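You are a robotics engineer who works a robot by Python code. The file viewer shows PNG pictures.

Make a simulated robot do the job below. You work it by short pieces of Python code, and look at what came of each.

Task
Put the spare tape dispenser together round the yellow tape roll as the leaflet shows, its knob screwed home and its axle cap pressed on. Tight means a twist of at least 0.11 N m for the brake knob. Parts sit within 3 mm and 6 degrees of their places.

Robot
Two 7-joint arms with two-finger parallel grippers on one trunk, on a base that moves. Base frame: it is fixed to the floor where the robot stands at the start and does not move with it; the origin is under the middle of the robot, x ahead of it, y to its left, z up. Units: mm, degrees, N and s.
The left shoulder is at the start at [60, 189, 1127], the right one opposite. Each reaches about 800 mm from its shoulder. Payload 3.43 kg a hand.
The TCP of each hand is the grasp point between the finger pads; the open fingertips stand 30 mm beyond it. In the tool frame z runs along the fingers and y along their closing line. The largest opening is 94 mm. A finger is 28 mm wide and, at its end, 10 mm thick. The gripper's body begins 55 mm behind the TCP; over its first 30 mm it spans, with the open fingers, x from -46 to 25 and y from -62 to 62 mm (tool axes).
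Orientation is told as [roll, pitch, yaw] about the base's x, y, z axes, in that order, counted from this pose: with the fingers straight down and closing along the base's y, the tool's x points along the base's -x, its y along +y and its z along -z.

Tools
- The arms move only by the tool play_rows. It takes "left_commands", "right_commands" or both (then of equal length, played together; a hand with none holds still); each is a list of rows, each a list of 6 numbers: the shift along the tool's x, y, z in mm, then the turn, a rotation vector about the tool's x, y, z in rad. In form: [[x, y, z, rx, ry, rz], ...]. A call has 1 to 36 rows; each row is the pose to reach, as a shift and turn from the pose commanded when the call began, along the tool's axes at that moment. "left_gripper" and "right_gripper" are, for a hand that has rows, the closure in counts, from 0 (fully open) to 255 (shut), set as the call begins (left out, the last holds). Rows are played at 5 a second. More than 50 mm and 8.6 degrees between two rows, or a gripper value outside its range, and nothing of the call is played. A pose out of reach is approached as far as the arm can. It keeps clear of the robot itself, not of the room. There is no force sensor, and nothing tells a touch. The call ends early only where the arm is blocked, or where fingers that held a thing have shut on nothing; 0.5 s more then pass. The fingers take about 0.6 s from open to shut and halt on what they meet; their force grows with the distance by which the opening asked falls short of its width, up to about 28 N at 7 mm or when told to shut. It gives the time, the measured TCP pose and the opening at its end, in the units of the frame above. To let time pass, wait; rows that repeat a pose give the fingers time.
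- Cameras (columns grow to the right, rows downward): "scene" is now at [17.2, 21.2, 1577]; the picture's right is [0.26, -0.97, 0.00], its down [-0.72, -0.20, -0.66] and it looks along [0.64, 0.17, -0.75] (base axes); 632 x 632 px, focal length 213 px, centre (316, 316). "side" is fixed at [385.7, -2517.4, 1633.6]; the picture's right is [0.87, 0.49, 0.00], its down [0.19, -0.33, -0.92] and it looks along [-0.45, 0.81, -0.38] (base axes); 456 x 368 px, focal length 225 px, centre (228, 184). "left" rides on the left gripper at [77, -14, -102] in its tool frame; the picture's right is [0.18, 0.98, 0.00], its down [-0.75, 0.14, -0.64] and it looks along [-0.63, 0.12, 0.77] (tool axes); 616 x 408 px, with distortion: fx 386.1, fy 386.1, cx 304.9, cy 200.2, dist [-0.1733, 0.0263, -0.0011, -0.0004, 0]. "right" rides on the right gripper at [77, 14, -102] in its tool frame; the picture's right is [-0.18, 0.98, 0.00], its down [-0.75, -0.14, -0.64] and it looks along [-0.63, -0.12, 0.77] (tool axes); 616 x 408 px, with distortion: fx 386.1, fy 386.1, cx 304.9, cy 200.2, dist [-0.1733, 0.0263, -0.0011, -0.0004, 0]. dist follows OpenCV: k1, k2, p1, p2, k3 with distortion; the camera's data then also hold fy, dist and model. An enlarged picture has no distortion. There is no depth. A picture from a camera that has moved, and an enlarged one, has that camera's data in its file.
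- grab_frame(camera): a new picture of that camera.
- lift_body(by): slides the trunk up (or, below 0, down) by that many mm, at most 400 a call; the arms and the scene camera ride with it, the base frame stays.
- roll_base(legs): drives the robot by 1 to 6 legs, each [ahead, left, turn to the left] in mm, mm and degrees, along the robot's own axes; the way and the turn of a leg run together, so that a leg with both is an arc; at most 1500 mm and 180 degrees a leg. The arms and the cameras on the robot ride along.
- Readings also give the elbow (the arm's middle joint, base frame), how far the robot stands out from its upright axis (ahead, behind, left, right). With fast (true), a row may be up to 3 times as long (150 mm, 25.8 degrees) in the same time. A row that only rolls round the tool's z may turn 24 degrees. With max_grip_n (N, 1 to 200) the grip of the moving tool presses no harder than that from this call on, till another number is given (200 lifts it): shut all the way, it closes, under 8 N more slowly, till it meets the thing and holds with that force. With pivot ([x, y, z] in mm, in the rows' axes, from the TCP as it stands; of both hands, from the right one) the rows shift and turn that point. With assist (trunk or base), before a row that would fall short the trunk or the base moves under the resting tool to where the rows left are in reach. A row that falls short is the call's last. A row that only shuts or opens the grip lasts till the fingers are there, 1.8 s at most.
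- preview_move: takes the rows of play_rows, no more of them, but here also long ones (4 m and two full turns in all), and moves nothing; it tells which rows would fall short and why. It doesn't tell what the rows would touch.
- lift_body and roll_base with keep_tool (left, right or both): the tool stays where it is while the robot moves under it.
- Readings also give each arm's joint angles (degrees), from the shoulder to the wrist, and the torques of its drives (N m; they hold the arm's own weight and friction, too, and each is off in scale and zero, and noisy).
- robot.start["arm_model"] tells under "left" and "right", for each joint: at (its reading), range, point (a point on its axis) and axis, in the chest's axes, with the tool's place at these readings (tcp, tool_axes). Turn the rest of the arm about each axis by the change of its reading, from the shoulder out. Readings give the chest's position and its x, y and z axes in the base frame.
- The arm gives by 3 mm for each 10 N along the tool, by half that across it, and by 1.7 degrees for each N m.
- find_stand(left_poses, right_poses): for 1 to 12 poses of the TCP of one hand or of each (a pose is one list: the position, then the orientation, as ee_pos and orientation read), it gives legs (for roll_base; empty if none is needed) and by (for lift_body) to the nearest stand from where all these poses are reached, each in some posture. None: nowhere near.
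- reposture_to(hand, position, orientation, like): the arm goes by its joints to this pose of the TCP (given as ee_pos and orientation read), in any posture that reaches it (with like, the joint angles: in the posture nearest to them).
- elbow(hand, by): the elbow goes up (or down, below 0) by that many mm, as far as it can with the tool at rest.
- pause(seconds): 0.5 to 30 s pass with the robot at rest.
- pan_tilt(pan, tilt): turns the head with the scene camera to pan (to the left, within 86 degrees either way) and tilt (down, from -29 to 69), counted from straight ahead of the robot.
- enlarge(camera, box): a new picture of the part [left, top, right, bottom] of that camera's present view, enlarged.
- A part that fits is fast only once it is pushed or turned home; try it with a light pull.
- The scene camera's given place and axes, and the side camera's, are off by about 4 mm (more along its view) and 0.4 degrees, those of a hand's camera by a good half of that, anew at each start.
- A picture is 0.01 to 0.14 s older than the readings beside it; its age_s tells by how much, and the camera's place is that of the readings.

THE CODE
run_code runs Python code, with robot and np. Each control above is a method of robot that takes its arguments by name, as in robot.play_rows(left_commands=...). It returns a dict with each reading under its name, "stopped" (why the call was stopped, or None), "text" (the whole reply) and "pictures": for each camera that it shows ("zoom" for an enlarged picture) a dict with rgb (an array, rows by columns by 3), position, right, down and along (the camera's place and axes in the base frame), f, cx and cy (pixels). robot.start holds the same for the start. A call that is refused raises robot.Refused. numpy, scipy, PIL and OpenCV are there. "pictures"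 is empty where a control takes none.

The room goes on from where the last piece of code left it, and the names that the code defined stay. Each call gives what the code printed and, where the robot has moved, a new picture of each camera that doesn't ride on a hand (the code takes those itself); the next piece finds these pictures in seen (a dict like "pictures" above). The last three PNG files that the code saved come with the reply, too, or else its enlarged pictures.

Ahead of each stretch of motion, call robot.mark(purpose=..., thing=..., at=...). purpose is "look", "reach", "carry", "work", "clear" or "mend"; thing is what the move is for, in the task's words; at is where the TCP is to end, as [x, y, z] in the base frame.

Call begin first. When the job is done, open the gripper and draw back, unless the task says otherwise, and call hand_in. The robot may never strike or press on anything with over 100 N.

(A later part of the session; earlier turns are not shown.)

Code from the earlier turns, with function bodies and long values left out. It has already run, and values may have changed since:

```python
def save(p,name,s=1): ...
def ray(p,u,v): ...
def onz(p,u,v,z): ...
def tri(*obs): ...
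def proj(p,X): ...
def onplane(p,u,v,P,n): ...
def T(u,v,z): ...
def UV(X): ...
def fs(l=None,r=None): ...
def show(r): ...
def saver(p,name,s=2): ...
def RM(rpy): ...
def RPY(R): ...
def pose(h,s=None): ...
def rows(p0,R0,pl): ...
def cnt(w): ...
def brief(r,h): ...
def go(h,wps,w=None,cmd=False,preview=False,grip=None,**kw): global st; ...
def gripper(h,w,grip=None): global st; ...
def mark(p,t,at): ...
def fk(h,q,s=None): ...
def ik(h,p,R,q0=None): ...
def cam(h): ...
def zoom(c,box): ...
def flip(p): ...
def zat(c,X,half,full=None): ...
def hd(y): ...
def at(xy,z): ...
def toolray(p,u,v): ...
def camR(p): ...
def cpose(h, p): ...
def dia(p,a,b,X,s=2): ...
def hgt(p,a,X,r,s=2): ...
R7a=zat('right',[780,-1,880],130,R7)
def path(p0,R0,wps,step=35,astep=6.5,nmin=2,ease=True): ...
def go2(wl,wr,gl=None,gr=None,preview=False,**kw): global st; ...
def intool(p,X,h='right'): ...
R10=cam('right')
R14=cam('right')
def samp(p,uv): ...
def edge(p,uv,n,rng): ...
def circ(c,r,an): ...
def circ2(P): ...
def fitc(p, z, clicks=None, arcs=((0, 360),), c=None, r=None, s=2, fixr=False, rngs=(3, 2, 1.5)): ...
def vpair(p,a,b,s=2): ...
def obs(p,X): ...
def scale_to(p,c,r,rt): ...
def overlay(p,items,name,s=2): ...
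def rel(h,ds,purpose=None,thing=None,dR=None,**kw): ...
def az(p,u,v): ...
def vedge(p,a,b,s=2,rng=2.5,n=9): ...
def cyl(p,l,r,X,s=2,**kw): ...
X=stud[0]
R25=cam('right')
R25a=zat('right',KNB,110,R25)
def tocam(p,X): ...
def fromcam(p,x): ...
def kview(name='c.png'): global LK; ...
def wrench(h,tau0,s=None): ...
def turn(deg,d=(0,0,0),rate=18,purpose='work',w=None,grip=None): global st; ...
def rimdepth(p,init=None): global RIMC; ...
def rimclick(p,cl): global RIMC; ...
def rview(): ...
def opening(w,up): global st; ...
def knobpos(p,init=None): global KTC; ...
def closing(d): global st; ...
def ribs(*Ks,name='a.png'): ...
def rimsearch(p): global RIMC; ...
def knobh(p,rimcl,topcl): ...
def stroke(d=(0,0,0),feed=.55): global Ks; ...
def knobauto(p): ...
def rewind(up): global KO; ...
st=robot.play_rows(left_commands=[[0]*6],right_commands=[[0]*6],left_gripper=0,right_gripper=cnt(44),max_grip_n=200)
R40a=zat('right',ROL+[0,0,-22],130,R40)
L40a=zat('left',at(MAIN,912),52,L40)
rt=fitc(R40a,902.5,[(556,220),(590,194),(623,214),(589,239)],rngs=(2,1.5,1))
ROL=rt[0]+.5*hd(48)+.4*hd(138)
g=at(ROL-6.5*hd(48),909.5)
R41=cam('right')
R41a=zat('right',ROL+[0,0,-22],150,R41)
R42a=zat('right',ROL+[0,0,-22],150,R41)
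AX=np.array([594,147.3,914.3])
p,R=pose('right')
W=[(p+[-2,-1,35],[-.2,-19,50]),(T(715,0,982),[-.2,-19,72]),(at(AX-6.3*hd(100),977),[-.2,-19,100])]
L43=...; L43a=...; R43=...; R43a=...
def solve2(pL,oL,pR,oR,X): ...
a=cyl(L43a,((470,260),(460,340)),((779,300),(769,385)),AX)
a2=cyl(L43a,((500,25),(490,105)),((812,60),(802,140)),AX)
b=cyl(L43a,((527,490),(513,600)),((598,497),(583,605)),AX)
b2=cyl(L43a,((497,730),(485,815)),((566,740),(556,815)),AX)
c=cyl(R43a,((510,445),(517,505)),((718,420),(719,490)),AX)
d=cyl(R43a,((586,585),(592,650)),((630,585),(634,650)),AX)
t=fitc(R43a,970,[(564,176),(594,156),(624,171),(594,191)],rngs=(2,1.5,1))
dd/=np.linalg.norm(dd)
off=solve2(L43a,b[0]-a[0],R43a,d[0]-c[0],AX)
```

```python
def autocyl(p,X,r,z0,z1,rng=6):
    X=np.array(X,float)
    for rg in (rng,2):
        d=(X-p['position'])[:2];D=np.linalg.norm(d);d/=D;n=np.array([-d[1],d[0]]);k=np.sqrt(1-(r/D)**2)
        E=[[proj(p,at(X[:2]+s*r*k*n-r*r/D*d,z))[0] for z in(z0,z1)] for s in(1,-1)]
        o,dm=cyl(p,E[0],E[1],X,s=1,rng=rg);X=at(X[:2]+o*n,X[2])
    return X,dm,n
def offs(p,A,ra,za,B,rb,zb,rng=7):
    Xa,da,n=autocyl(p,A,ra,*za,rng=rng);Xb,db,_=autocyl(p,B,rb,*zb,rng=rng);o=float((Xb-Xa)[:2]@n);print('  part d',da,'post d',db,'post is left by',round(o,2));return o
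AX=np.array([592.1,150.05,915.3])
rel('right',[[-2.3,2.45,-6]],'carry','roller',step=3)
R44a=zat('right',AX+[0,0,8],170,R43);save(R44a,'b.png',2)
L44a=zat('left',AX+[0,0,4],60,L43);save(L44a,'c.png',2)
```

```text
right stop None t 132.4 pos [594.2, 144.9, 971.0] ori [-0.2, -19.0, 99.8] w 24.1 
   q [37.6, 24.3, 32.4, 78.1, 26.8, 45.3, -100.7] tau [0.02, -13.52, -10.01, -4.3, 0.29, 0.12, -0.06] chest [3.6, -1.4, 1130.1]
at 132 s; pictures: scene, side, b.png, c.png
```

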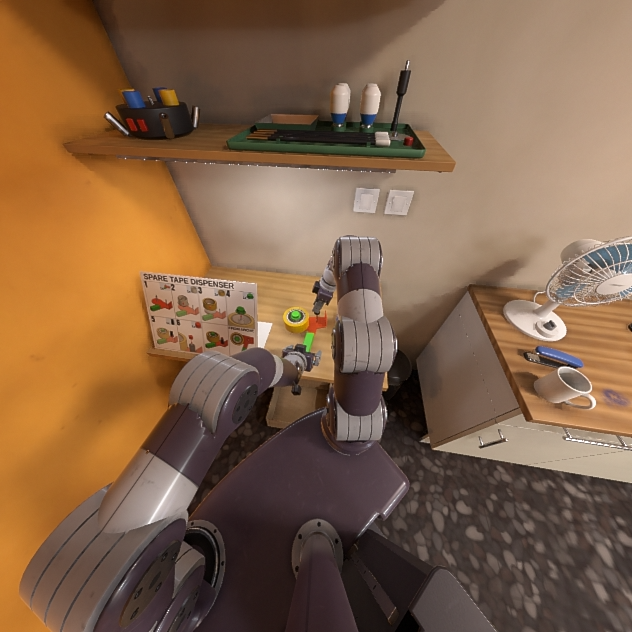

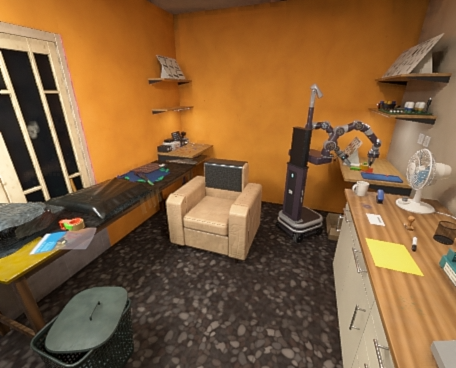

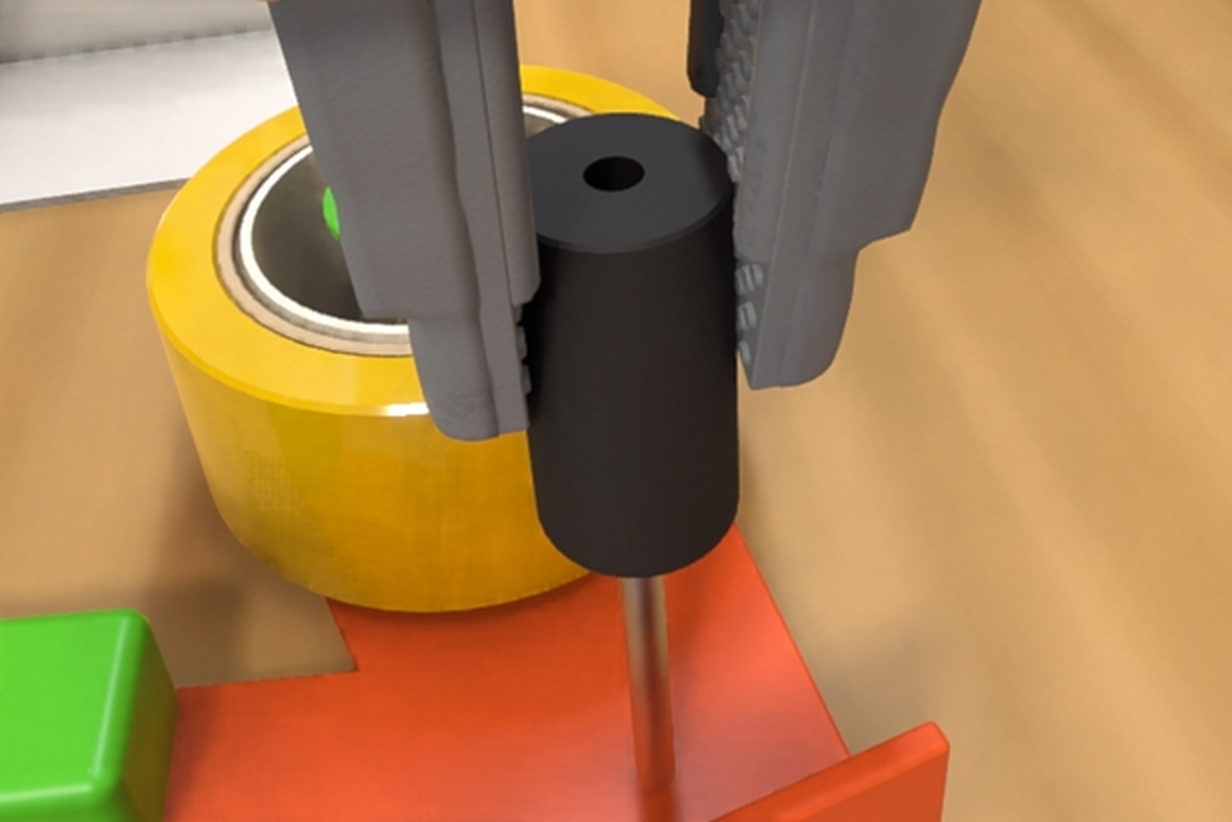

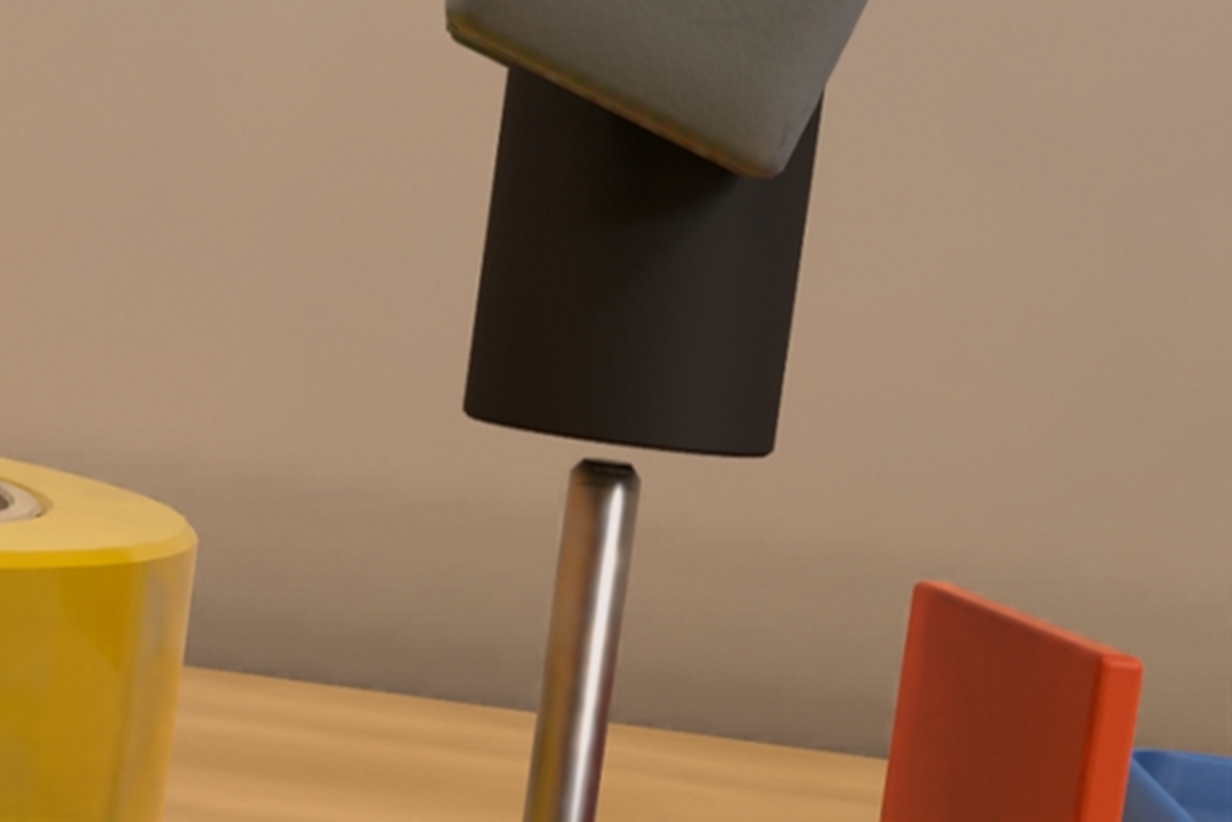

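```python
oL=offs(L44a,AX,12.95,(920,930),AX,3,(902,912),rng=6)
c=cyl(R44a,((530,445),(537,505)),((737,420),(739,490)),AX);d=cyl(R44a,((620,585),(626,650)),((664,585),(668,650)),AX);print(c,d)
off=solve2(L44a,oL,R44a,d[0]-c[0],AX);print(off)
z0=pose('right')[0][2]
rel('right',[[*off,-1.5],[*off,-9]],'carry','roller',step=2)
L45a=zat('left',AX+[0,0,4],60,L43);save(L45a,'c.png',2)
R45a=zat('right',AX+[0,0,8],170,R43);save(R45a,'b.png',2)
```

```text
part d 25.97 post d 5.35 post is left by 0.92
(np.float64(0.37), np.float64(25.71)) (np.float64(0.45), np.float64(5.47))
[-0.115  0.913]
right stop None t 133.9 pos [592.6, 144.7, 963.0] ori [-0.3, -19.0, 99.8] w 24.1 
   q [37.4, 24.8, 33.0, 78.1, 27.3, 44.2, -101.2] tau [-0.58, -12.55, -9.85, -4.32, 0.29, 0.41, -0.02] chest [3.6, -1.6, 1130.1]
at 134 s; pictures: scene, side, c.png, b.png
```

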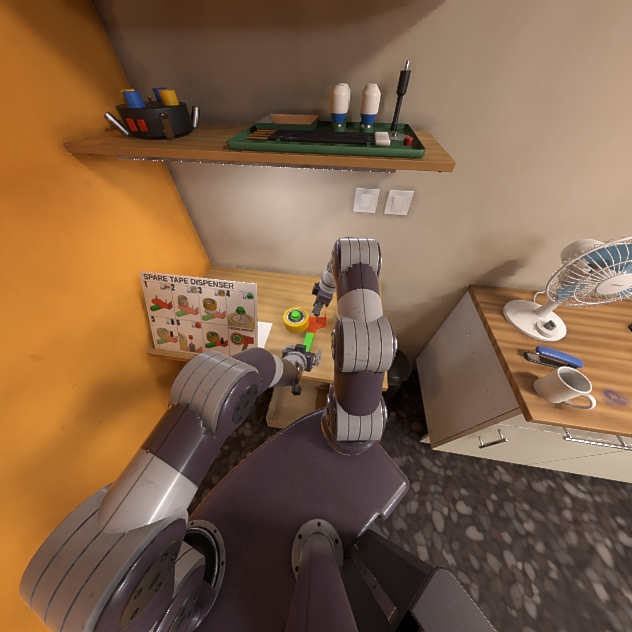

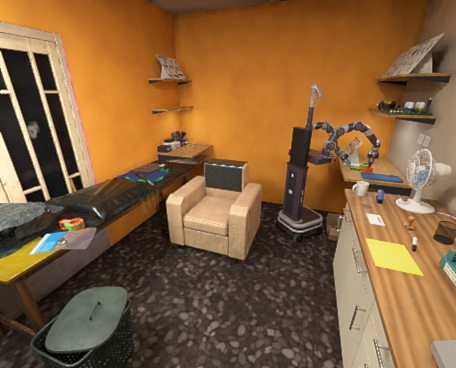

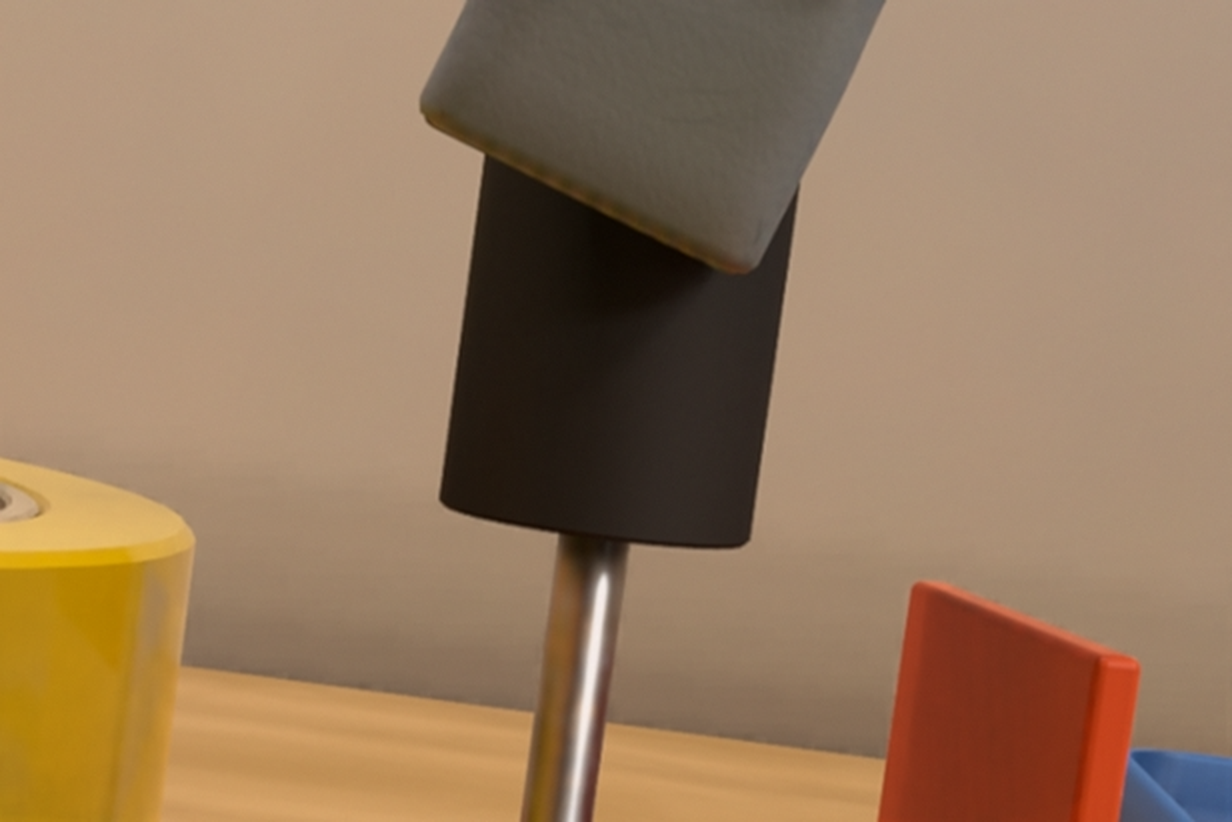

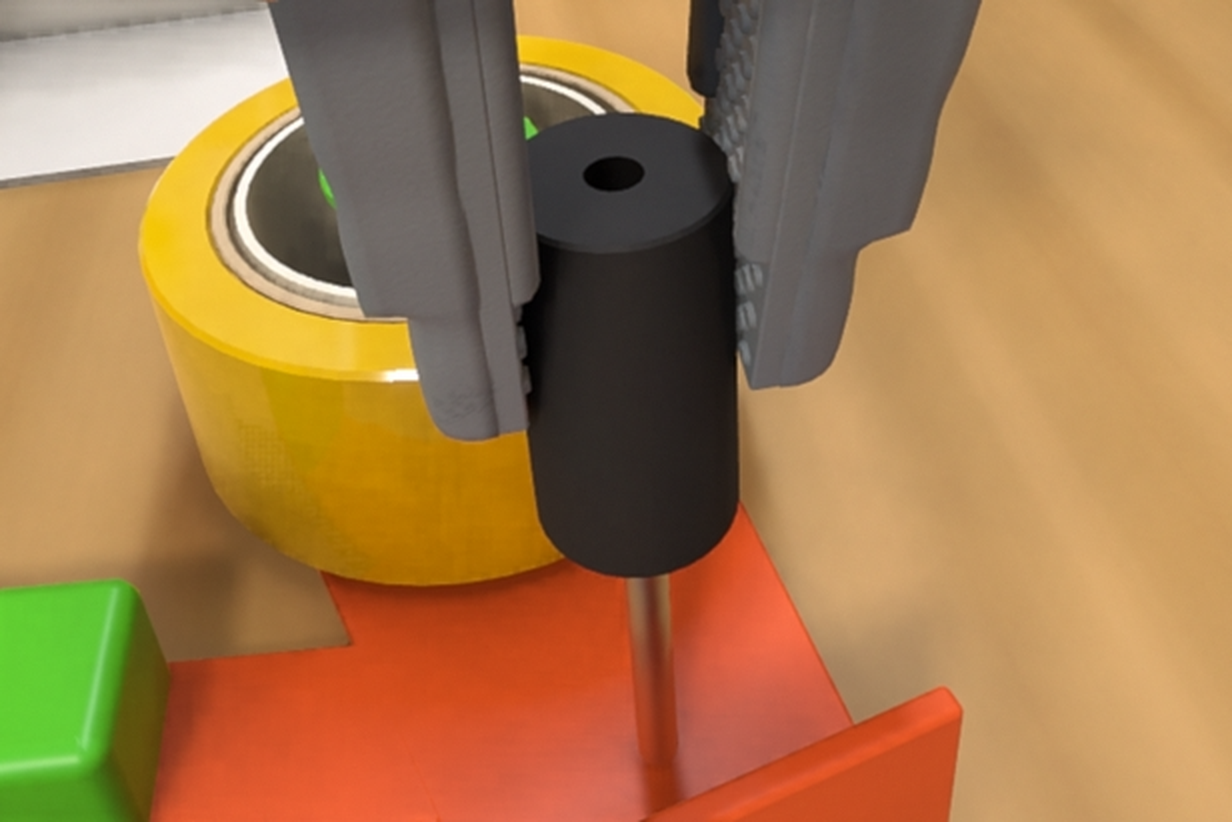

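```python
zb=hgt(L45a,(595,538),AX,12.4);print(zb)
rel('right',[[.4,0,-(zb-855.7)]],'carry','roller',step=9)
L46=cam('left');L46a=zat('left',AX+[0,0,-22],75,L46);save(L46a,'c.png',2)
R46=cam('right');R46a=zat('right',AX+[0,0,-30],170,R46);save(R46a,'b.png',2)
```

```text
910.0853749923518
right stop None t 135.8 pos [593.5, 144.5, 909.4] ori [-0.2, -19.1, 99.9] w 24.1 
   q [37.6, 30.7, 36.2, 75.3, 30.9, 38.9, -106.1] tau [0.43, -10.75, -8.36, -3.39, -0.17, -0.11, 0.01] chest [0.8, -0.9, 1130.3]
at 136 s; pictures: scene, side, c.png, b.png
```

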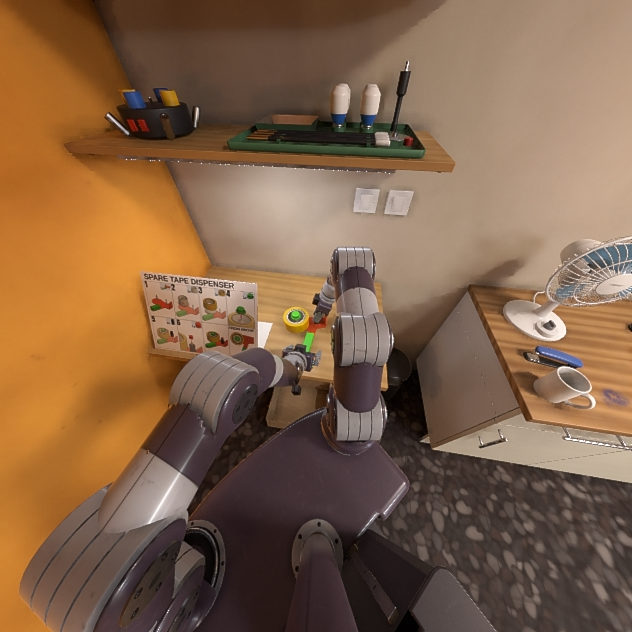

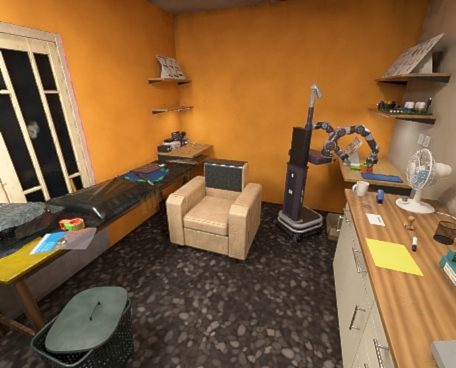

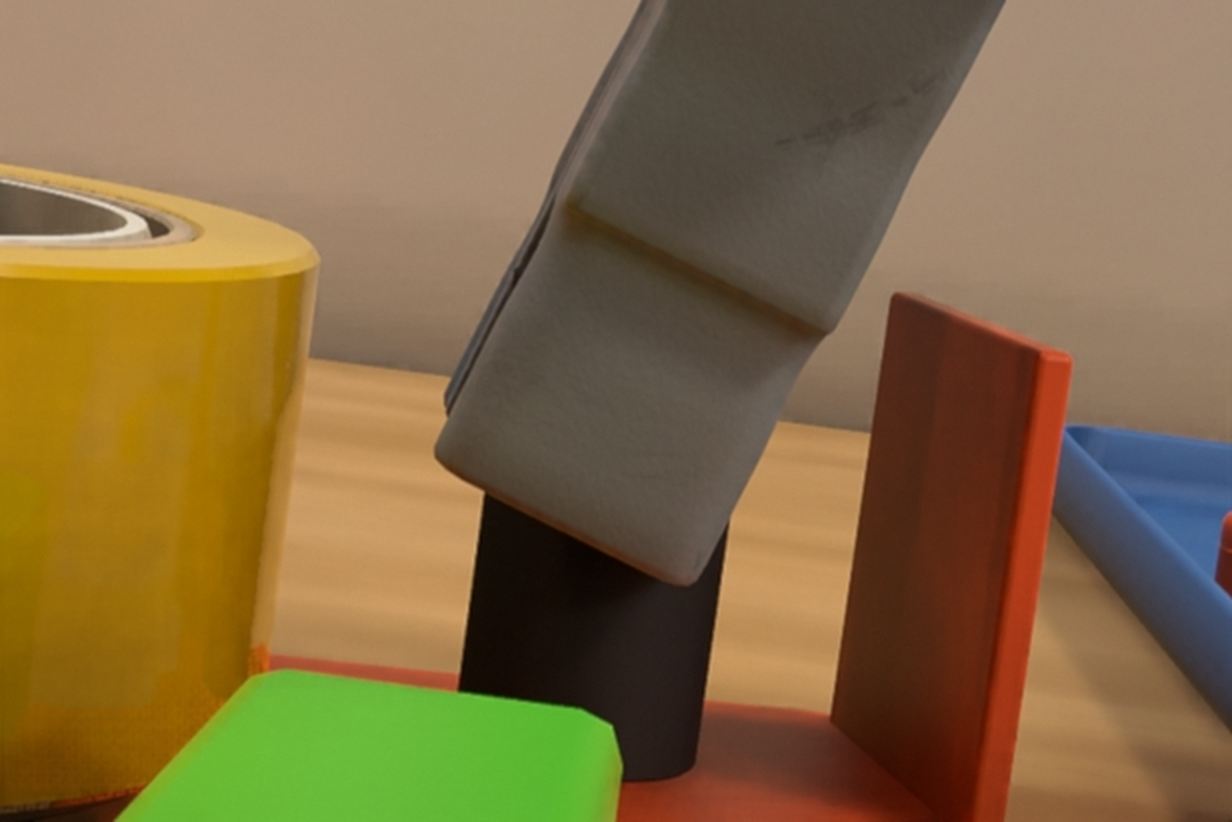

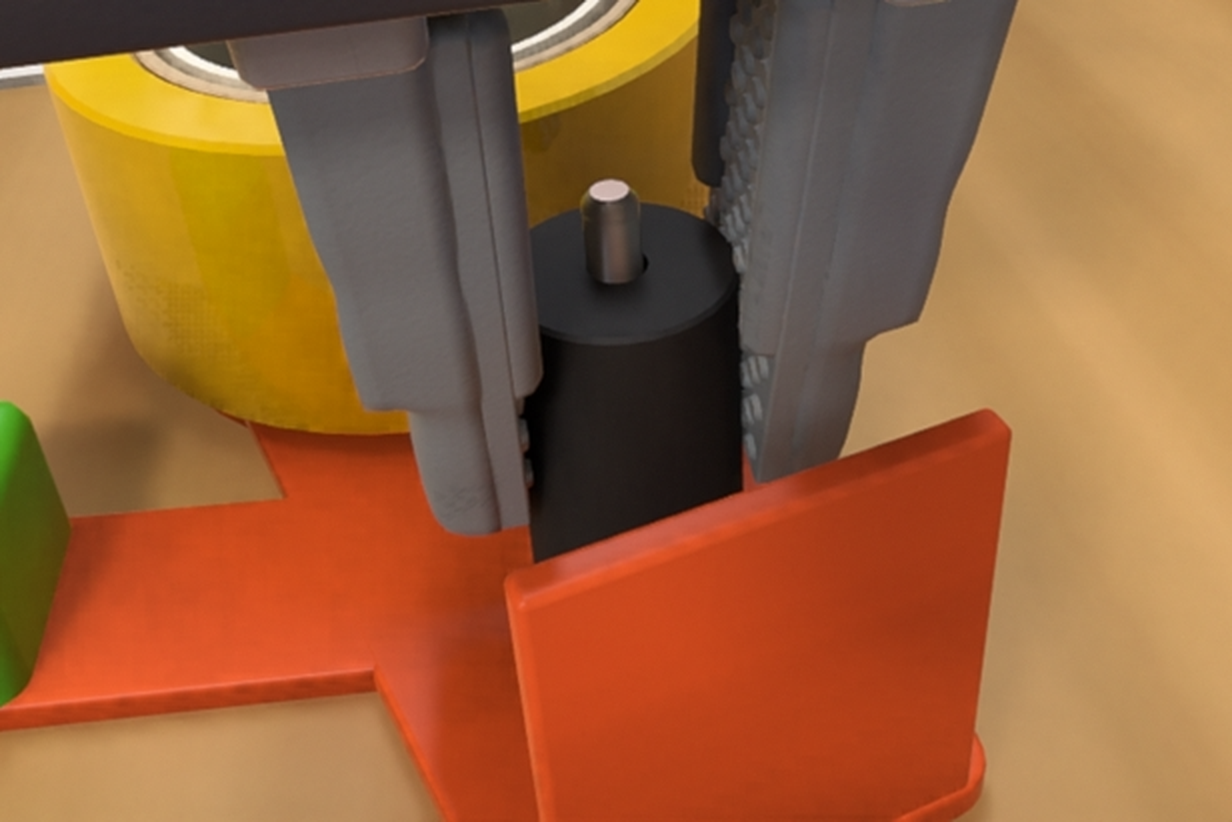

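```python
for z in (862,864): print('rim',UV(onz(R25a,257/2,131/2,z)),UV(onz(R25a,884/2,56/2,z)))
print('floor edge',UV(onz(R25a,268/2,205/2,855)),UV(onz(R25a,875/2,125/2,855)))
print('cap',UV(onz(R25,616-874/2,408-490/2,868)),UV(onz(R14,616-976/2,408-473/2,868)),UV(onz(R7a,54,253,866)),UV(onz(R10,616-393/2,408-761/2,866)))
CAP=T(750,-51.5,867)
for tl in (2,3,4,5,6):
    print(tl,[ik('right',at(CAP-30*np.sin(np.radians(tl))*hd(10),z),[-tl,0,100],[45,60,10,50,0,50,-90]) for z in(887,915,950)])
p,R=pose('right');OC=[-5,0,100]
W=[(p+[1,-5,48],[0,-17,100]),(T(680,5,958),[-4,-7,100]),(at(CAP-4*hd(10)-2*hd(100),912),OC)]
go('right',W+[(at(CAP-2.3*hd(10)-2*hd(100),887),OC)],preview=True);
```

```text
rim [662.002 -29.122 862.   ] [719.896 -30.222 862.   ]
rim [662.194 -30.626 864.   ] [719.326 -31.712 864.   ]
floor edge [661.872 -32.449 855.   ] [719.024 -32.912 855.   ]
cap [749.323 -54.762 868.   ] [748.124 -49.51  868.   ] [753.14 -52.99 866.  ] [753.445 -51.868 866.   ]
2 [(array([ 43.2,  76.3, -12.3,  58.2,  -0.2,  55. , -87.3]), np.float64(3.1)), (array([ 43.2,  72. , -12.4,  61.6,  -0.2,  55. , -87.3]), np.float64(6.7)), (array([ 43.2,  66.8, -12.4,  65.3,  -0.2,  55. , -87.3]), np.float64(12.3))]
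3 [(array([ 43.1,  73.1,  -5.9,  54.7,  -0.2,  55. , -87.2]), np.float64(0.0)), (array([ 43.1,  72. , -12.3,  61.4,  -0.2,  55. , -87.2]), np.float64(3.3)), (array([ 43.1,  66.9, -12.4,  65.1,  -0.2,  55. , -87.2]), np.float64(9.0))]
4 [(array([ 43.1,  65.7,   9. ,  46.9,  -0.3,  54.3, -87.2]), np.float64(0.0)), (array([ 43.1,  71.6, -11.3,  60.7,  -0.3,  55. , -87.2]), np.float64(0.0)), (array([ 43.1,  66.9, -12.4,  65. ,  -0.3,  55. , -87.2]), np.float64(5.7))]
5 [(array([ 43.1,  64.3,  10. ,  48.5,  -0.4,  52.2, -87.1]), np.float64(0.0)), (array([ 43.1,  61.3,   9.4,  49.7,  -0.4,  54.6, -87.1]), np.float64(0.0)), (array([ 43.1,  66.9, -12.3,  64.8,  -0.4,  55. , -87.1]), np.float64(2.3))]
6 [(array([ 43.1,  62.9,  11.1,  49.9,  -0.4,  50.1, -87. ]), np.float64(0.0)), (array([ 43.1,  59.9,  10.4,  51.1,  -0.4,  52.5, -87. ]), np.float64(0.0)), (array([ 43.1,  60.4,   0.9,  57.7,  -0.4,  55. , -87.1]), np.float64(0.0))]
9 every row is in reach
at 136 s; pictures: scene, side
```

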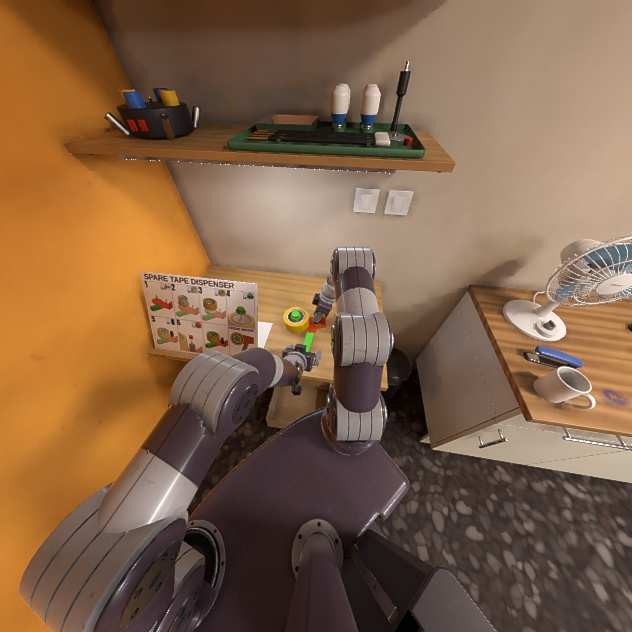

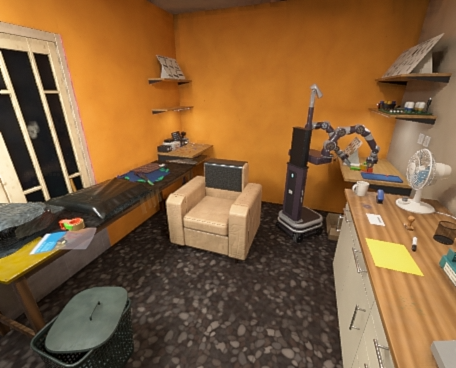

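```python
mark('clear','roller',pose('right')[0]+[0,0,48])
gripper('right',33)
p,R=pose('right')
W=[(p+[1,-5,48],[0,-17,100]),(T(680,5,956),[-4,-7,100]),(at(CAP-4*hd(10)-.5*hd(100),910),[-5,0,100])]
mark('reach','axle cap',W[-1][0])
go('right',W,step=26)
R47=cam('right');R47a=zat('right',CAP,100,R47);save(R47a,'a.png',2)
L47=cam('left');L47a=zat('left',CAP+[0,0,5],52,L47);save(L47a,'b.png',2)
L47b=zat('left',AX+[0,0,-3],52,L47);save(L47b,'c.png',2)
```

```text
right stop None t 136.6 pos [594.1, 144.8, 906.6] ori [-0.1, -19.1, 99.8] w 33.5 
   q [37.6, 30.8, 36.3, 75.3, 31.0, 38.8, -106.1] tau [-0.13, -13.81, -9.96, -4.03, 0.17, 0.2, -0.03] chest [2.2, -0.9, 1128.7]
right stop None t 139.3 pos [743.6, 67.4, 913.4] ori [-5.1, -0.1, 99.8] w 33.5 
   q [43.2, 56.8, 17.4, 46.1, -0.2, 54.4, -87.1] tau [-0.6, -17.84, -10.97, -4.96, -0.1, -0.08, 0.0] chest [2.6, 0.0, 1130.0]
at 139 s; pictures: scene, side, a.png, b.png, c.png
```

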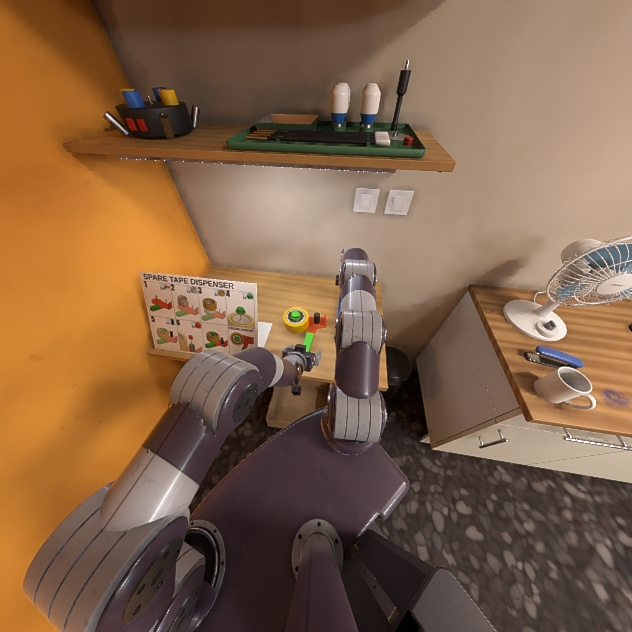

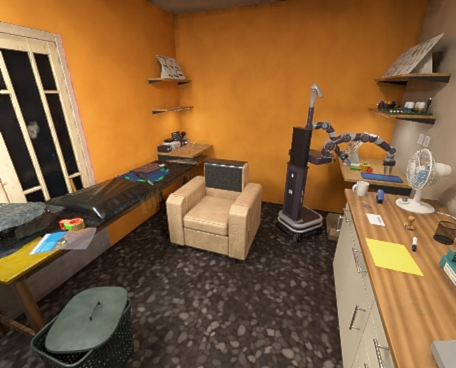

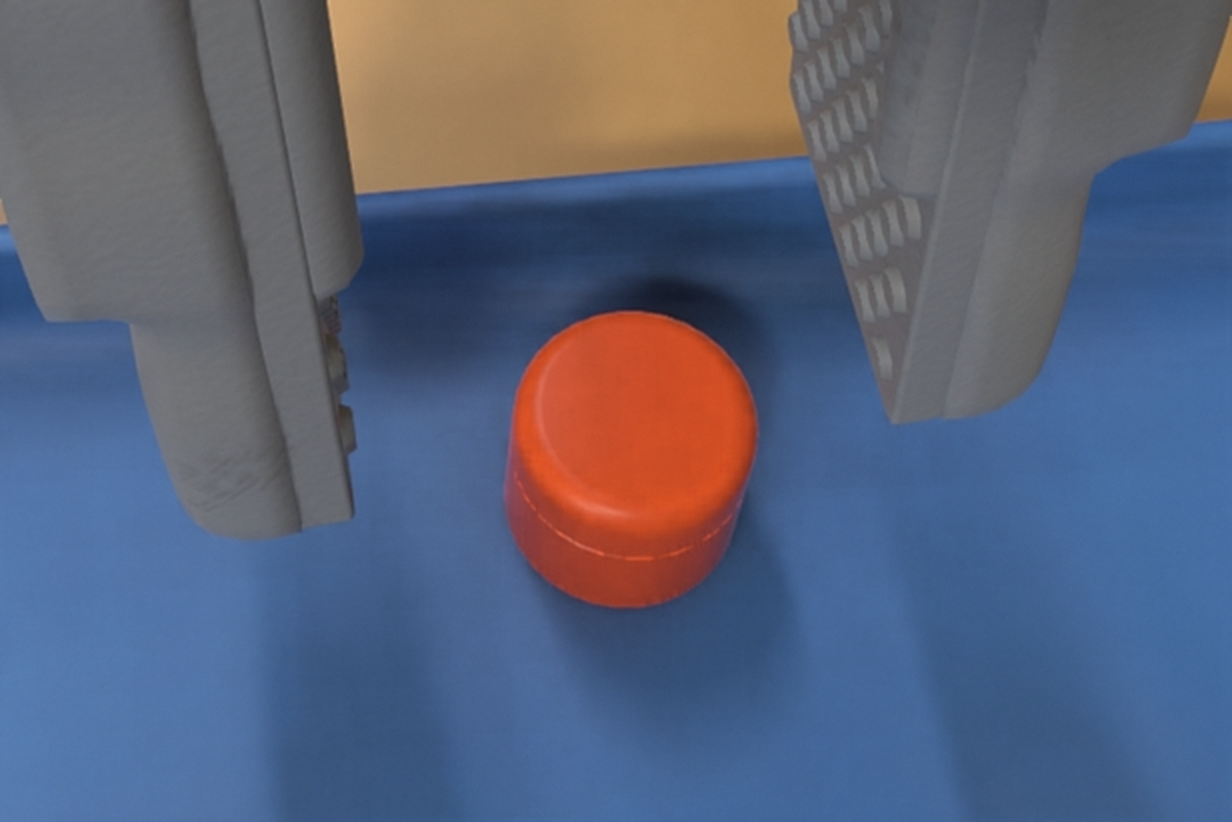

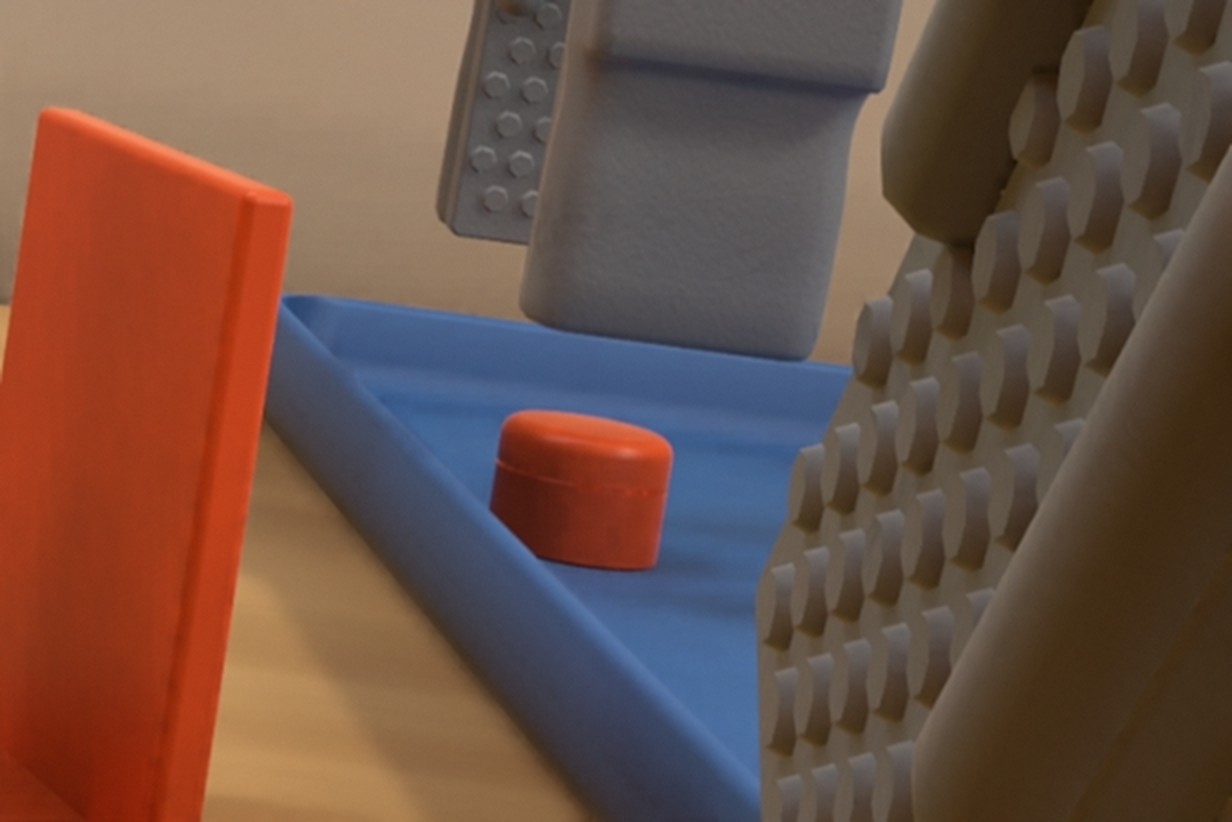

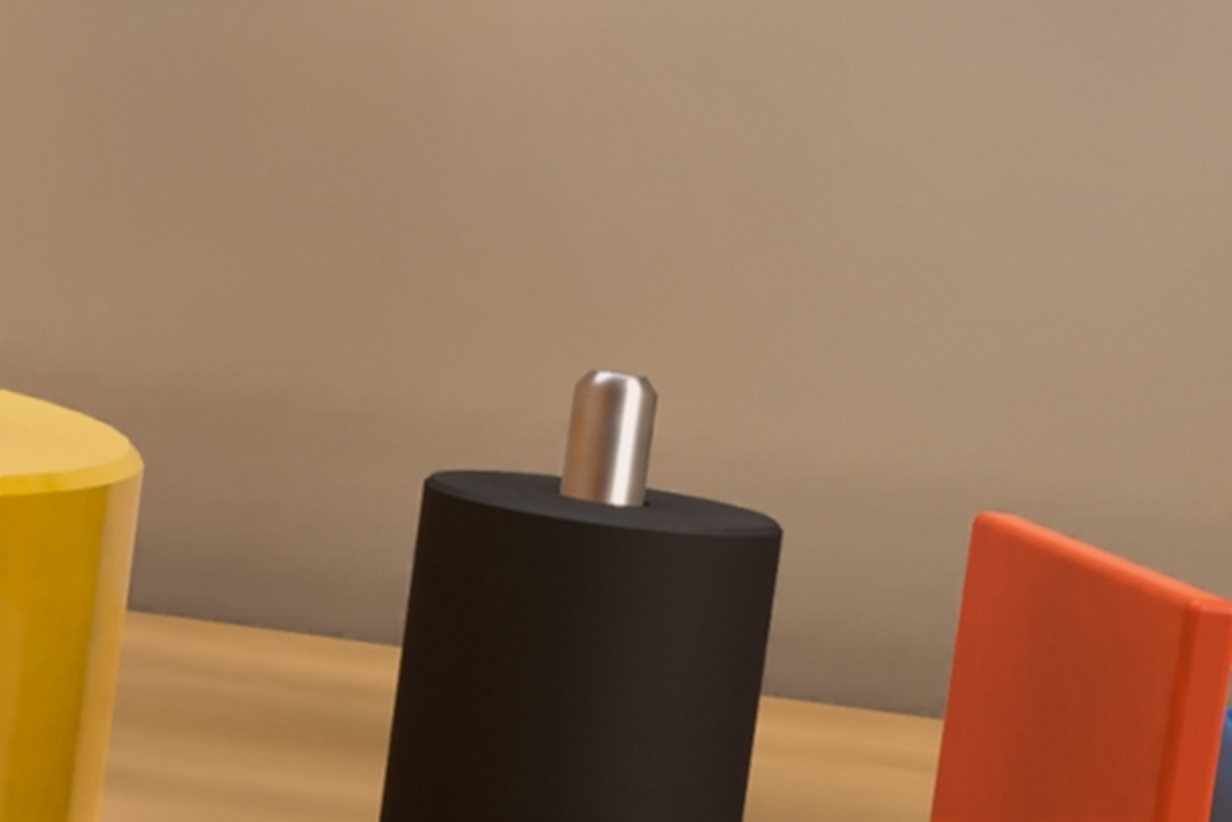

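```python
p,R=pose('right');tip=p+R@[0,0,30]
cf=p+R@[-13.8,-17.7,30];zt=hgt(L47a,(455,235),cf,0)-1.55;zb=hgt(L47a,(572,565),CAP,8.8);ztop=hgt(L47a,(590,427),CAP,0)
print('tip mid',zt,'cap bottom',zb,'cap top',ztop)
cb=fitc(R47a,854,[(505,495),(530,562),(620,607),(705,572),(738,515)],arcs=((100,260),),rngs=(2,1.5,1));cb9=scale_to(R47a,cb[0],cb[1],9);print(cb,cb9,cyl(R47a,((513,420),(506,480)),((753,455),(740,510)),cb9))
CT=np.array([77.5,14.15,-104.2]);tipR=R47a['position']+R@(np.array([0,0,30])-CT)
cz=onz(*obs(R47a,cb[0]),tipR[2]-(zt-zb));print('cap bottom minus tip',cz-tipR,cb9-tipR)
print('left lateral: cap',cyl(L47a,((495,475),(491,503)),((667,495),(658,555)),CAP),'far finger corner',(az(L47a,455/2,228/2)-az(L47a,*proj(L47a,cf)[0]))*470,(tip-CAP)[:2]@hd(84)[:2])
print('axle top',hgt(L47b,(618,373),AX,0),'roller top',hgt(L47b,(603,500),AX,0))
```

```text
tip mid 884.8890838631668 cap bottom 855.7886634682125 cap top 869.411600014241
(array([750.641,  65.169, 854.   ]), 8.847, 0.1) [750.944  66.54  851.238] (np.float64(0.09), np.float64(17.88))
cap bottom minus tip [  5.306  -0.916 -29.1  ] [  5.431  -0.386 -30.186]
left lateral: cap (np.float64(0.55), np.float64(17.9)) far finger corner -0.9592774369842607 1.1653442273102432
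axle top 915.1549532575808 roller top 905.9129390139813
at 139 s; pictures: none, as the robot has not moved
```

```python
rel('right',[[4,-.6,-13],[5.7,-.8,-25.2]],'reach','axle cap',step=8,w=29)
R48=cam('right');R48a=zat('right',CAP,100,R48);save(R48a,'a.png',2)
L48a=zat('left',CAP+[0,0,5],52,L47);save(L48a,'b.png',2)
```

```text
right stop None t 140.7 pos [749.2, 64.2, 887.2] ori [-5.1, -0.1, 99.8] w 29.1 
   q [43.4, 61.4, 16.6, 43.3, -0.2, 53.4, -87.3] tau [-0.03, -17.57, -11.49, -5.45, -0.05, 0.02, -0.06] chest [2.6, 0.1, 1130.0]
at 141 s; pictures: scene, side, a.png, b.png
```

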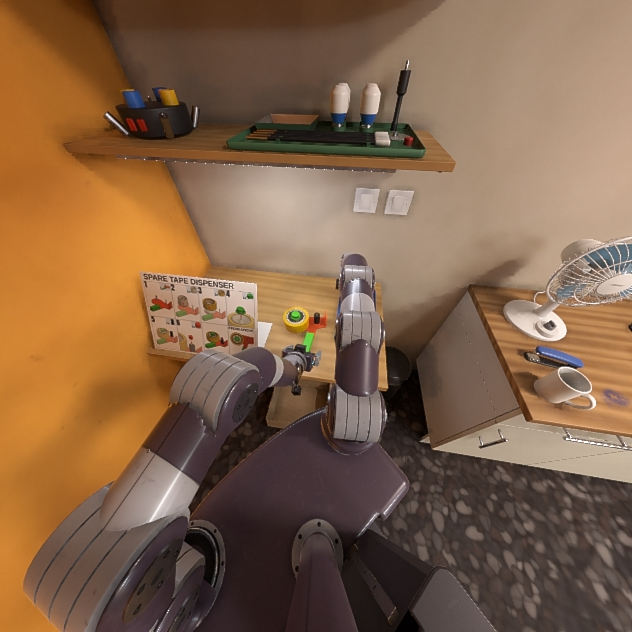

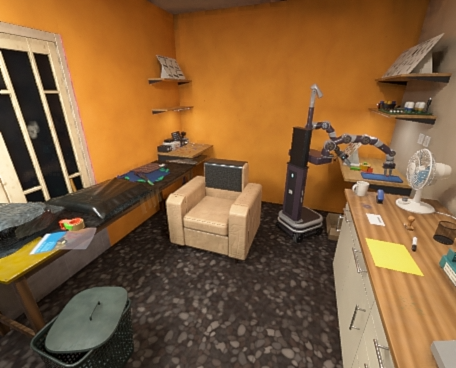

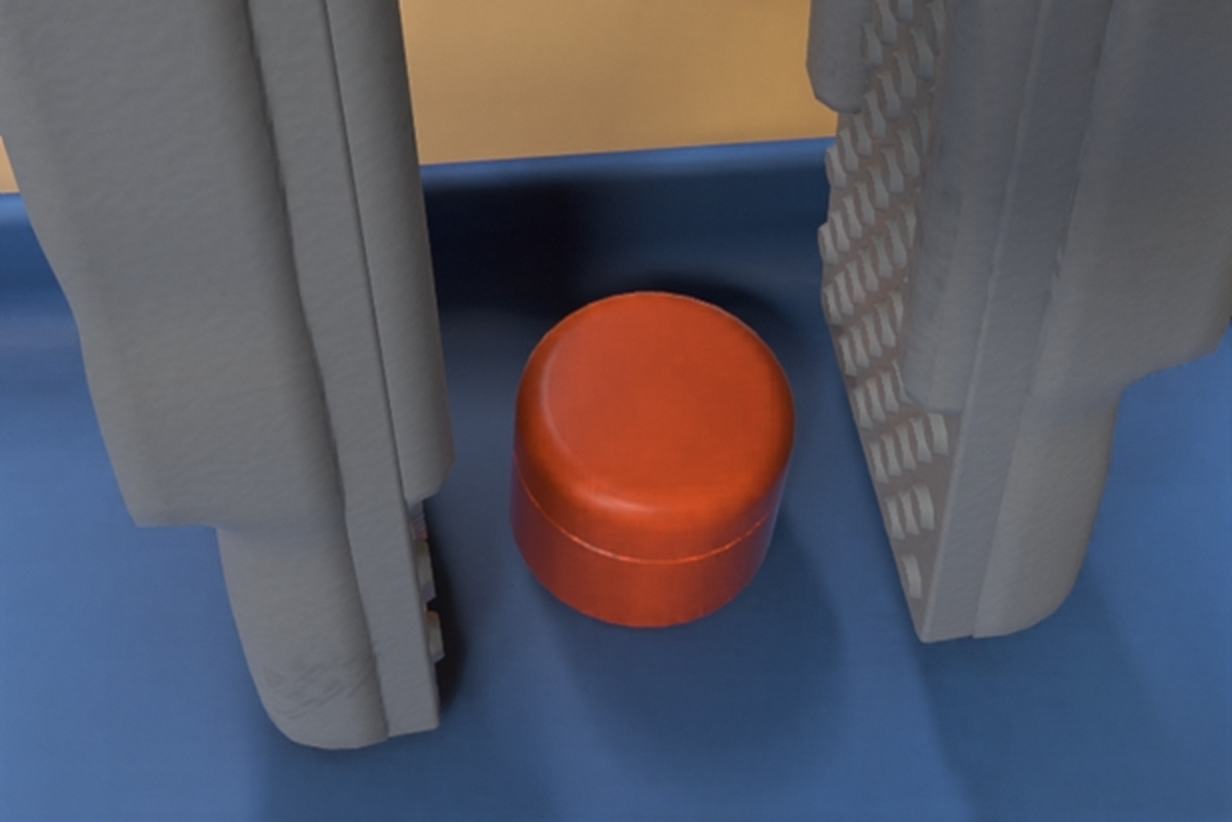

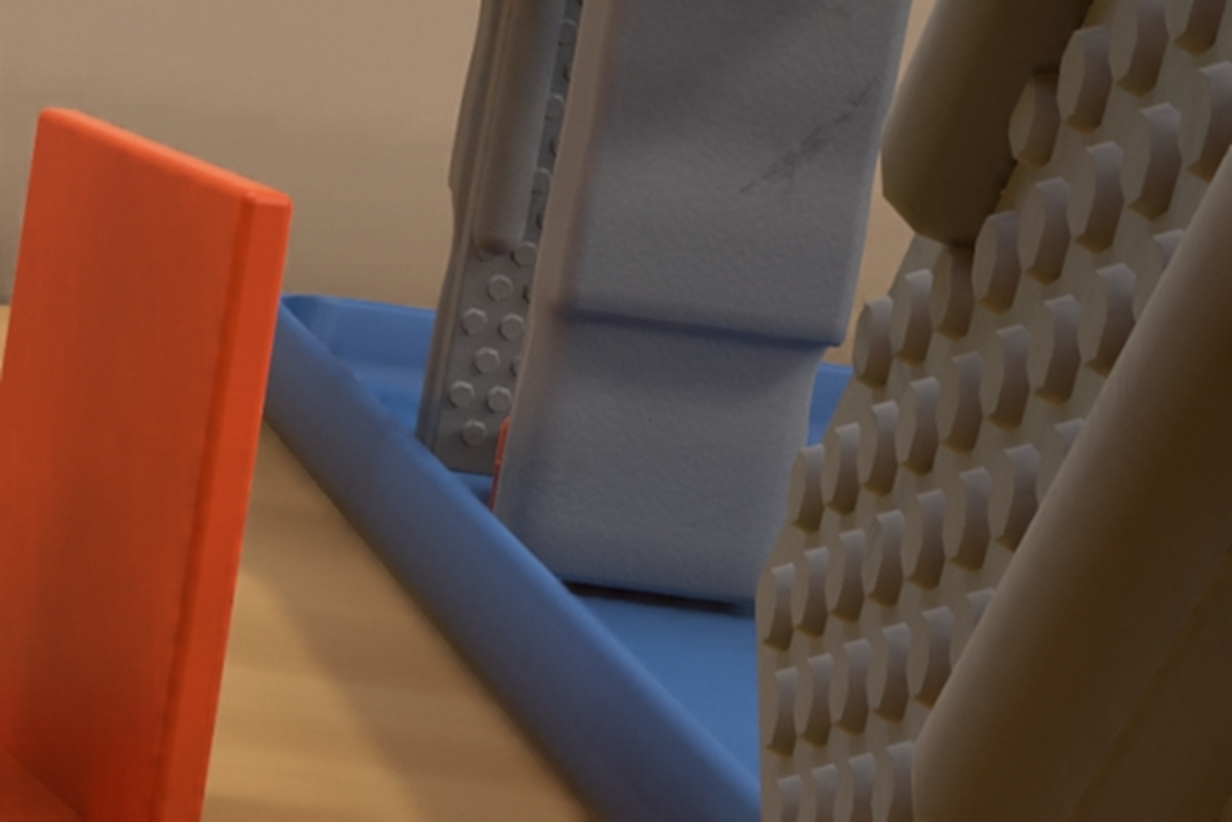

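```python
gripper('right',0)
R49a=zat('right',CAP,100,R48);save(R49a,'a.png',2)
p,R=pose('right')
W=[(p+[-6,-1,30],[-5,0,100]),(T(690,0,957),[-3,0,100]),(at(AX+12*hd(-15),960),[0,0,100]),(at(AX-1.5*hd(100),953),[0,0,100])]
if 15<st['right_gripper_width']<20:
    mark('carry','axle cap',W[-1][0])
    go('right',W,w=0,step=18)
    R50=cam('right');R50a=zat('right',AX+[0,0,-4],120,R50);save(R50a,'b.png',2)
    L50a=zat('left',AX+[0,0,-3],52,L47);save(L50a,'c.png',2)
```

```text
right stop None t 141.2 pos [749.9, 64.3, 886.4] ori [-5.0, -0.1, 99.8] w 16.6 
   q [43.4, 61.8, 16.3, 42.9, -0.2, 53.8, -87.4] tau [-0.24, -17.62, -11.14, -5.18, -0.04, -0.03, -0.03] chest [2.6, 0.1, 1130.0]
right stop None t 144.5 pos [590.4, 149.9, 952.9] ori [-0.1, 0.2, 100.1] w 16.6 
   q [28.4, 28.4, 30.5, 74.9, -0.4, 45.9, -72.5] tau [-0.46, -14.05, -10.35, -4.56, -0.06, 0.12, 0.0] chest [2.1, 0.3, 1130.0]
at 144 s; pictures: scene, side, a.png, b.png, c.png
```

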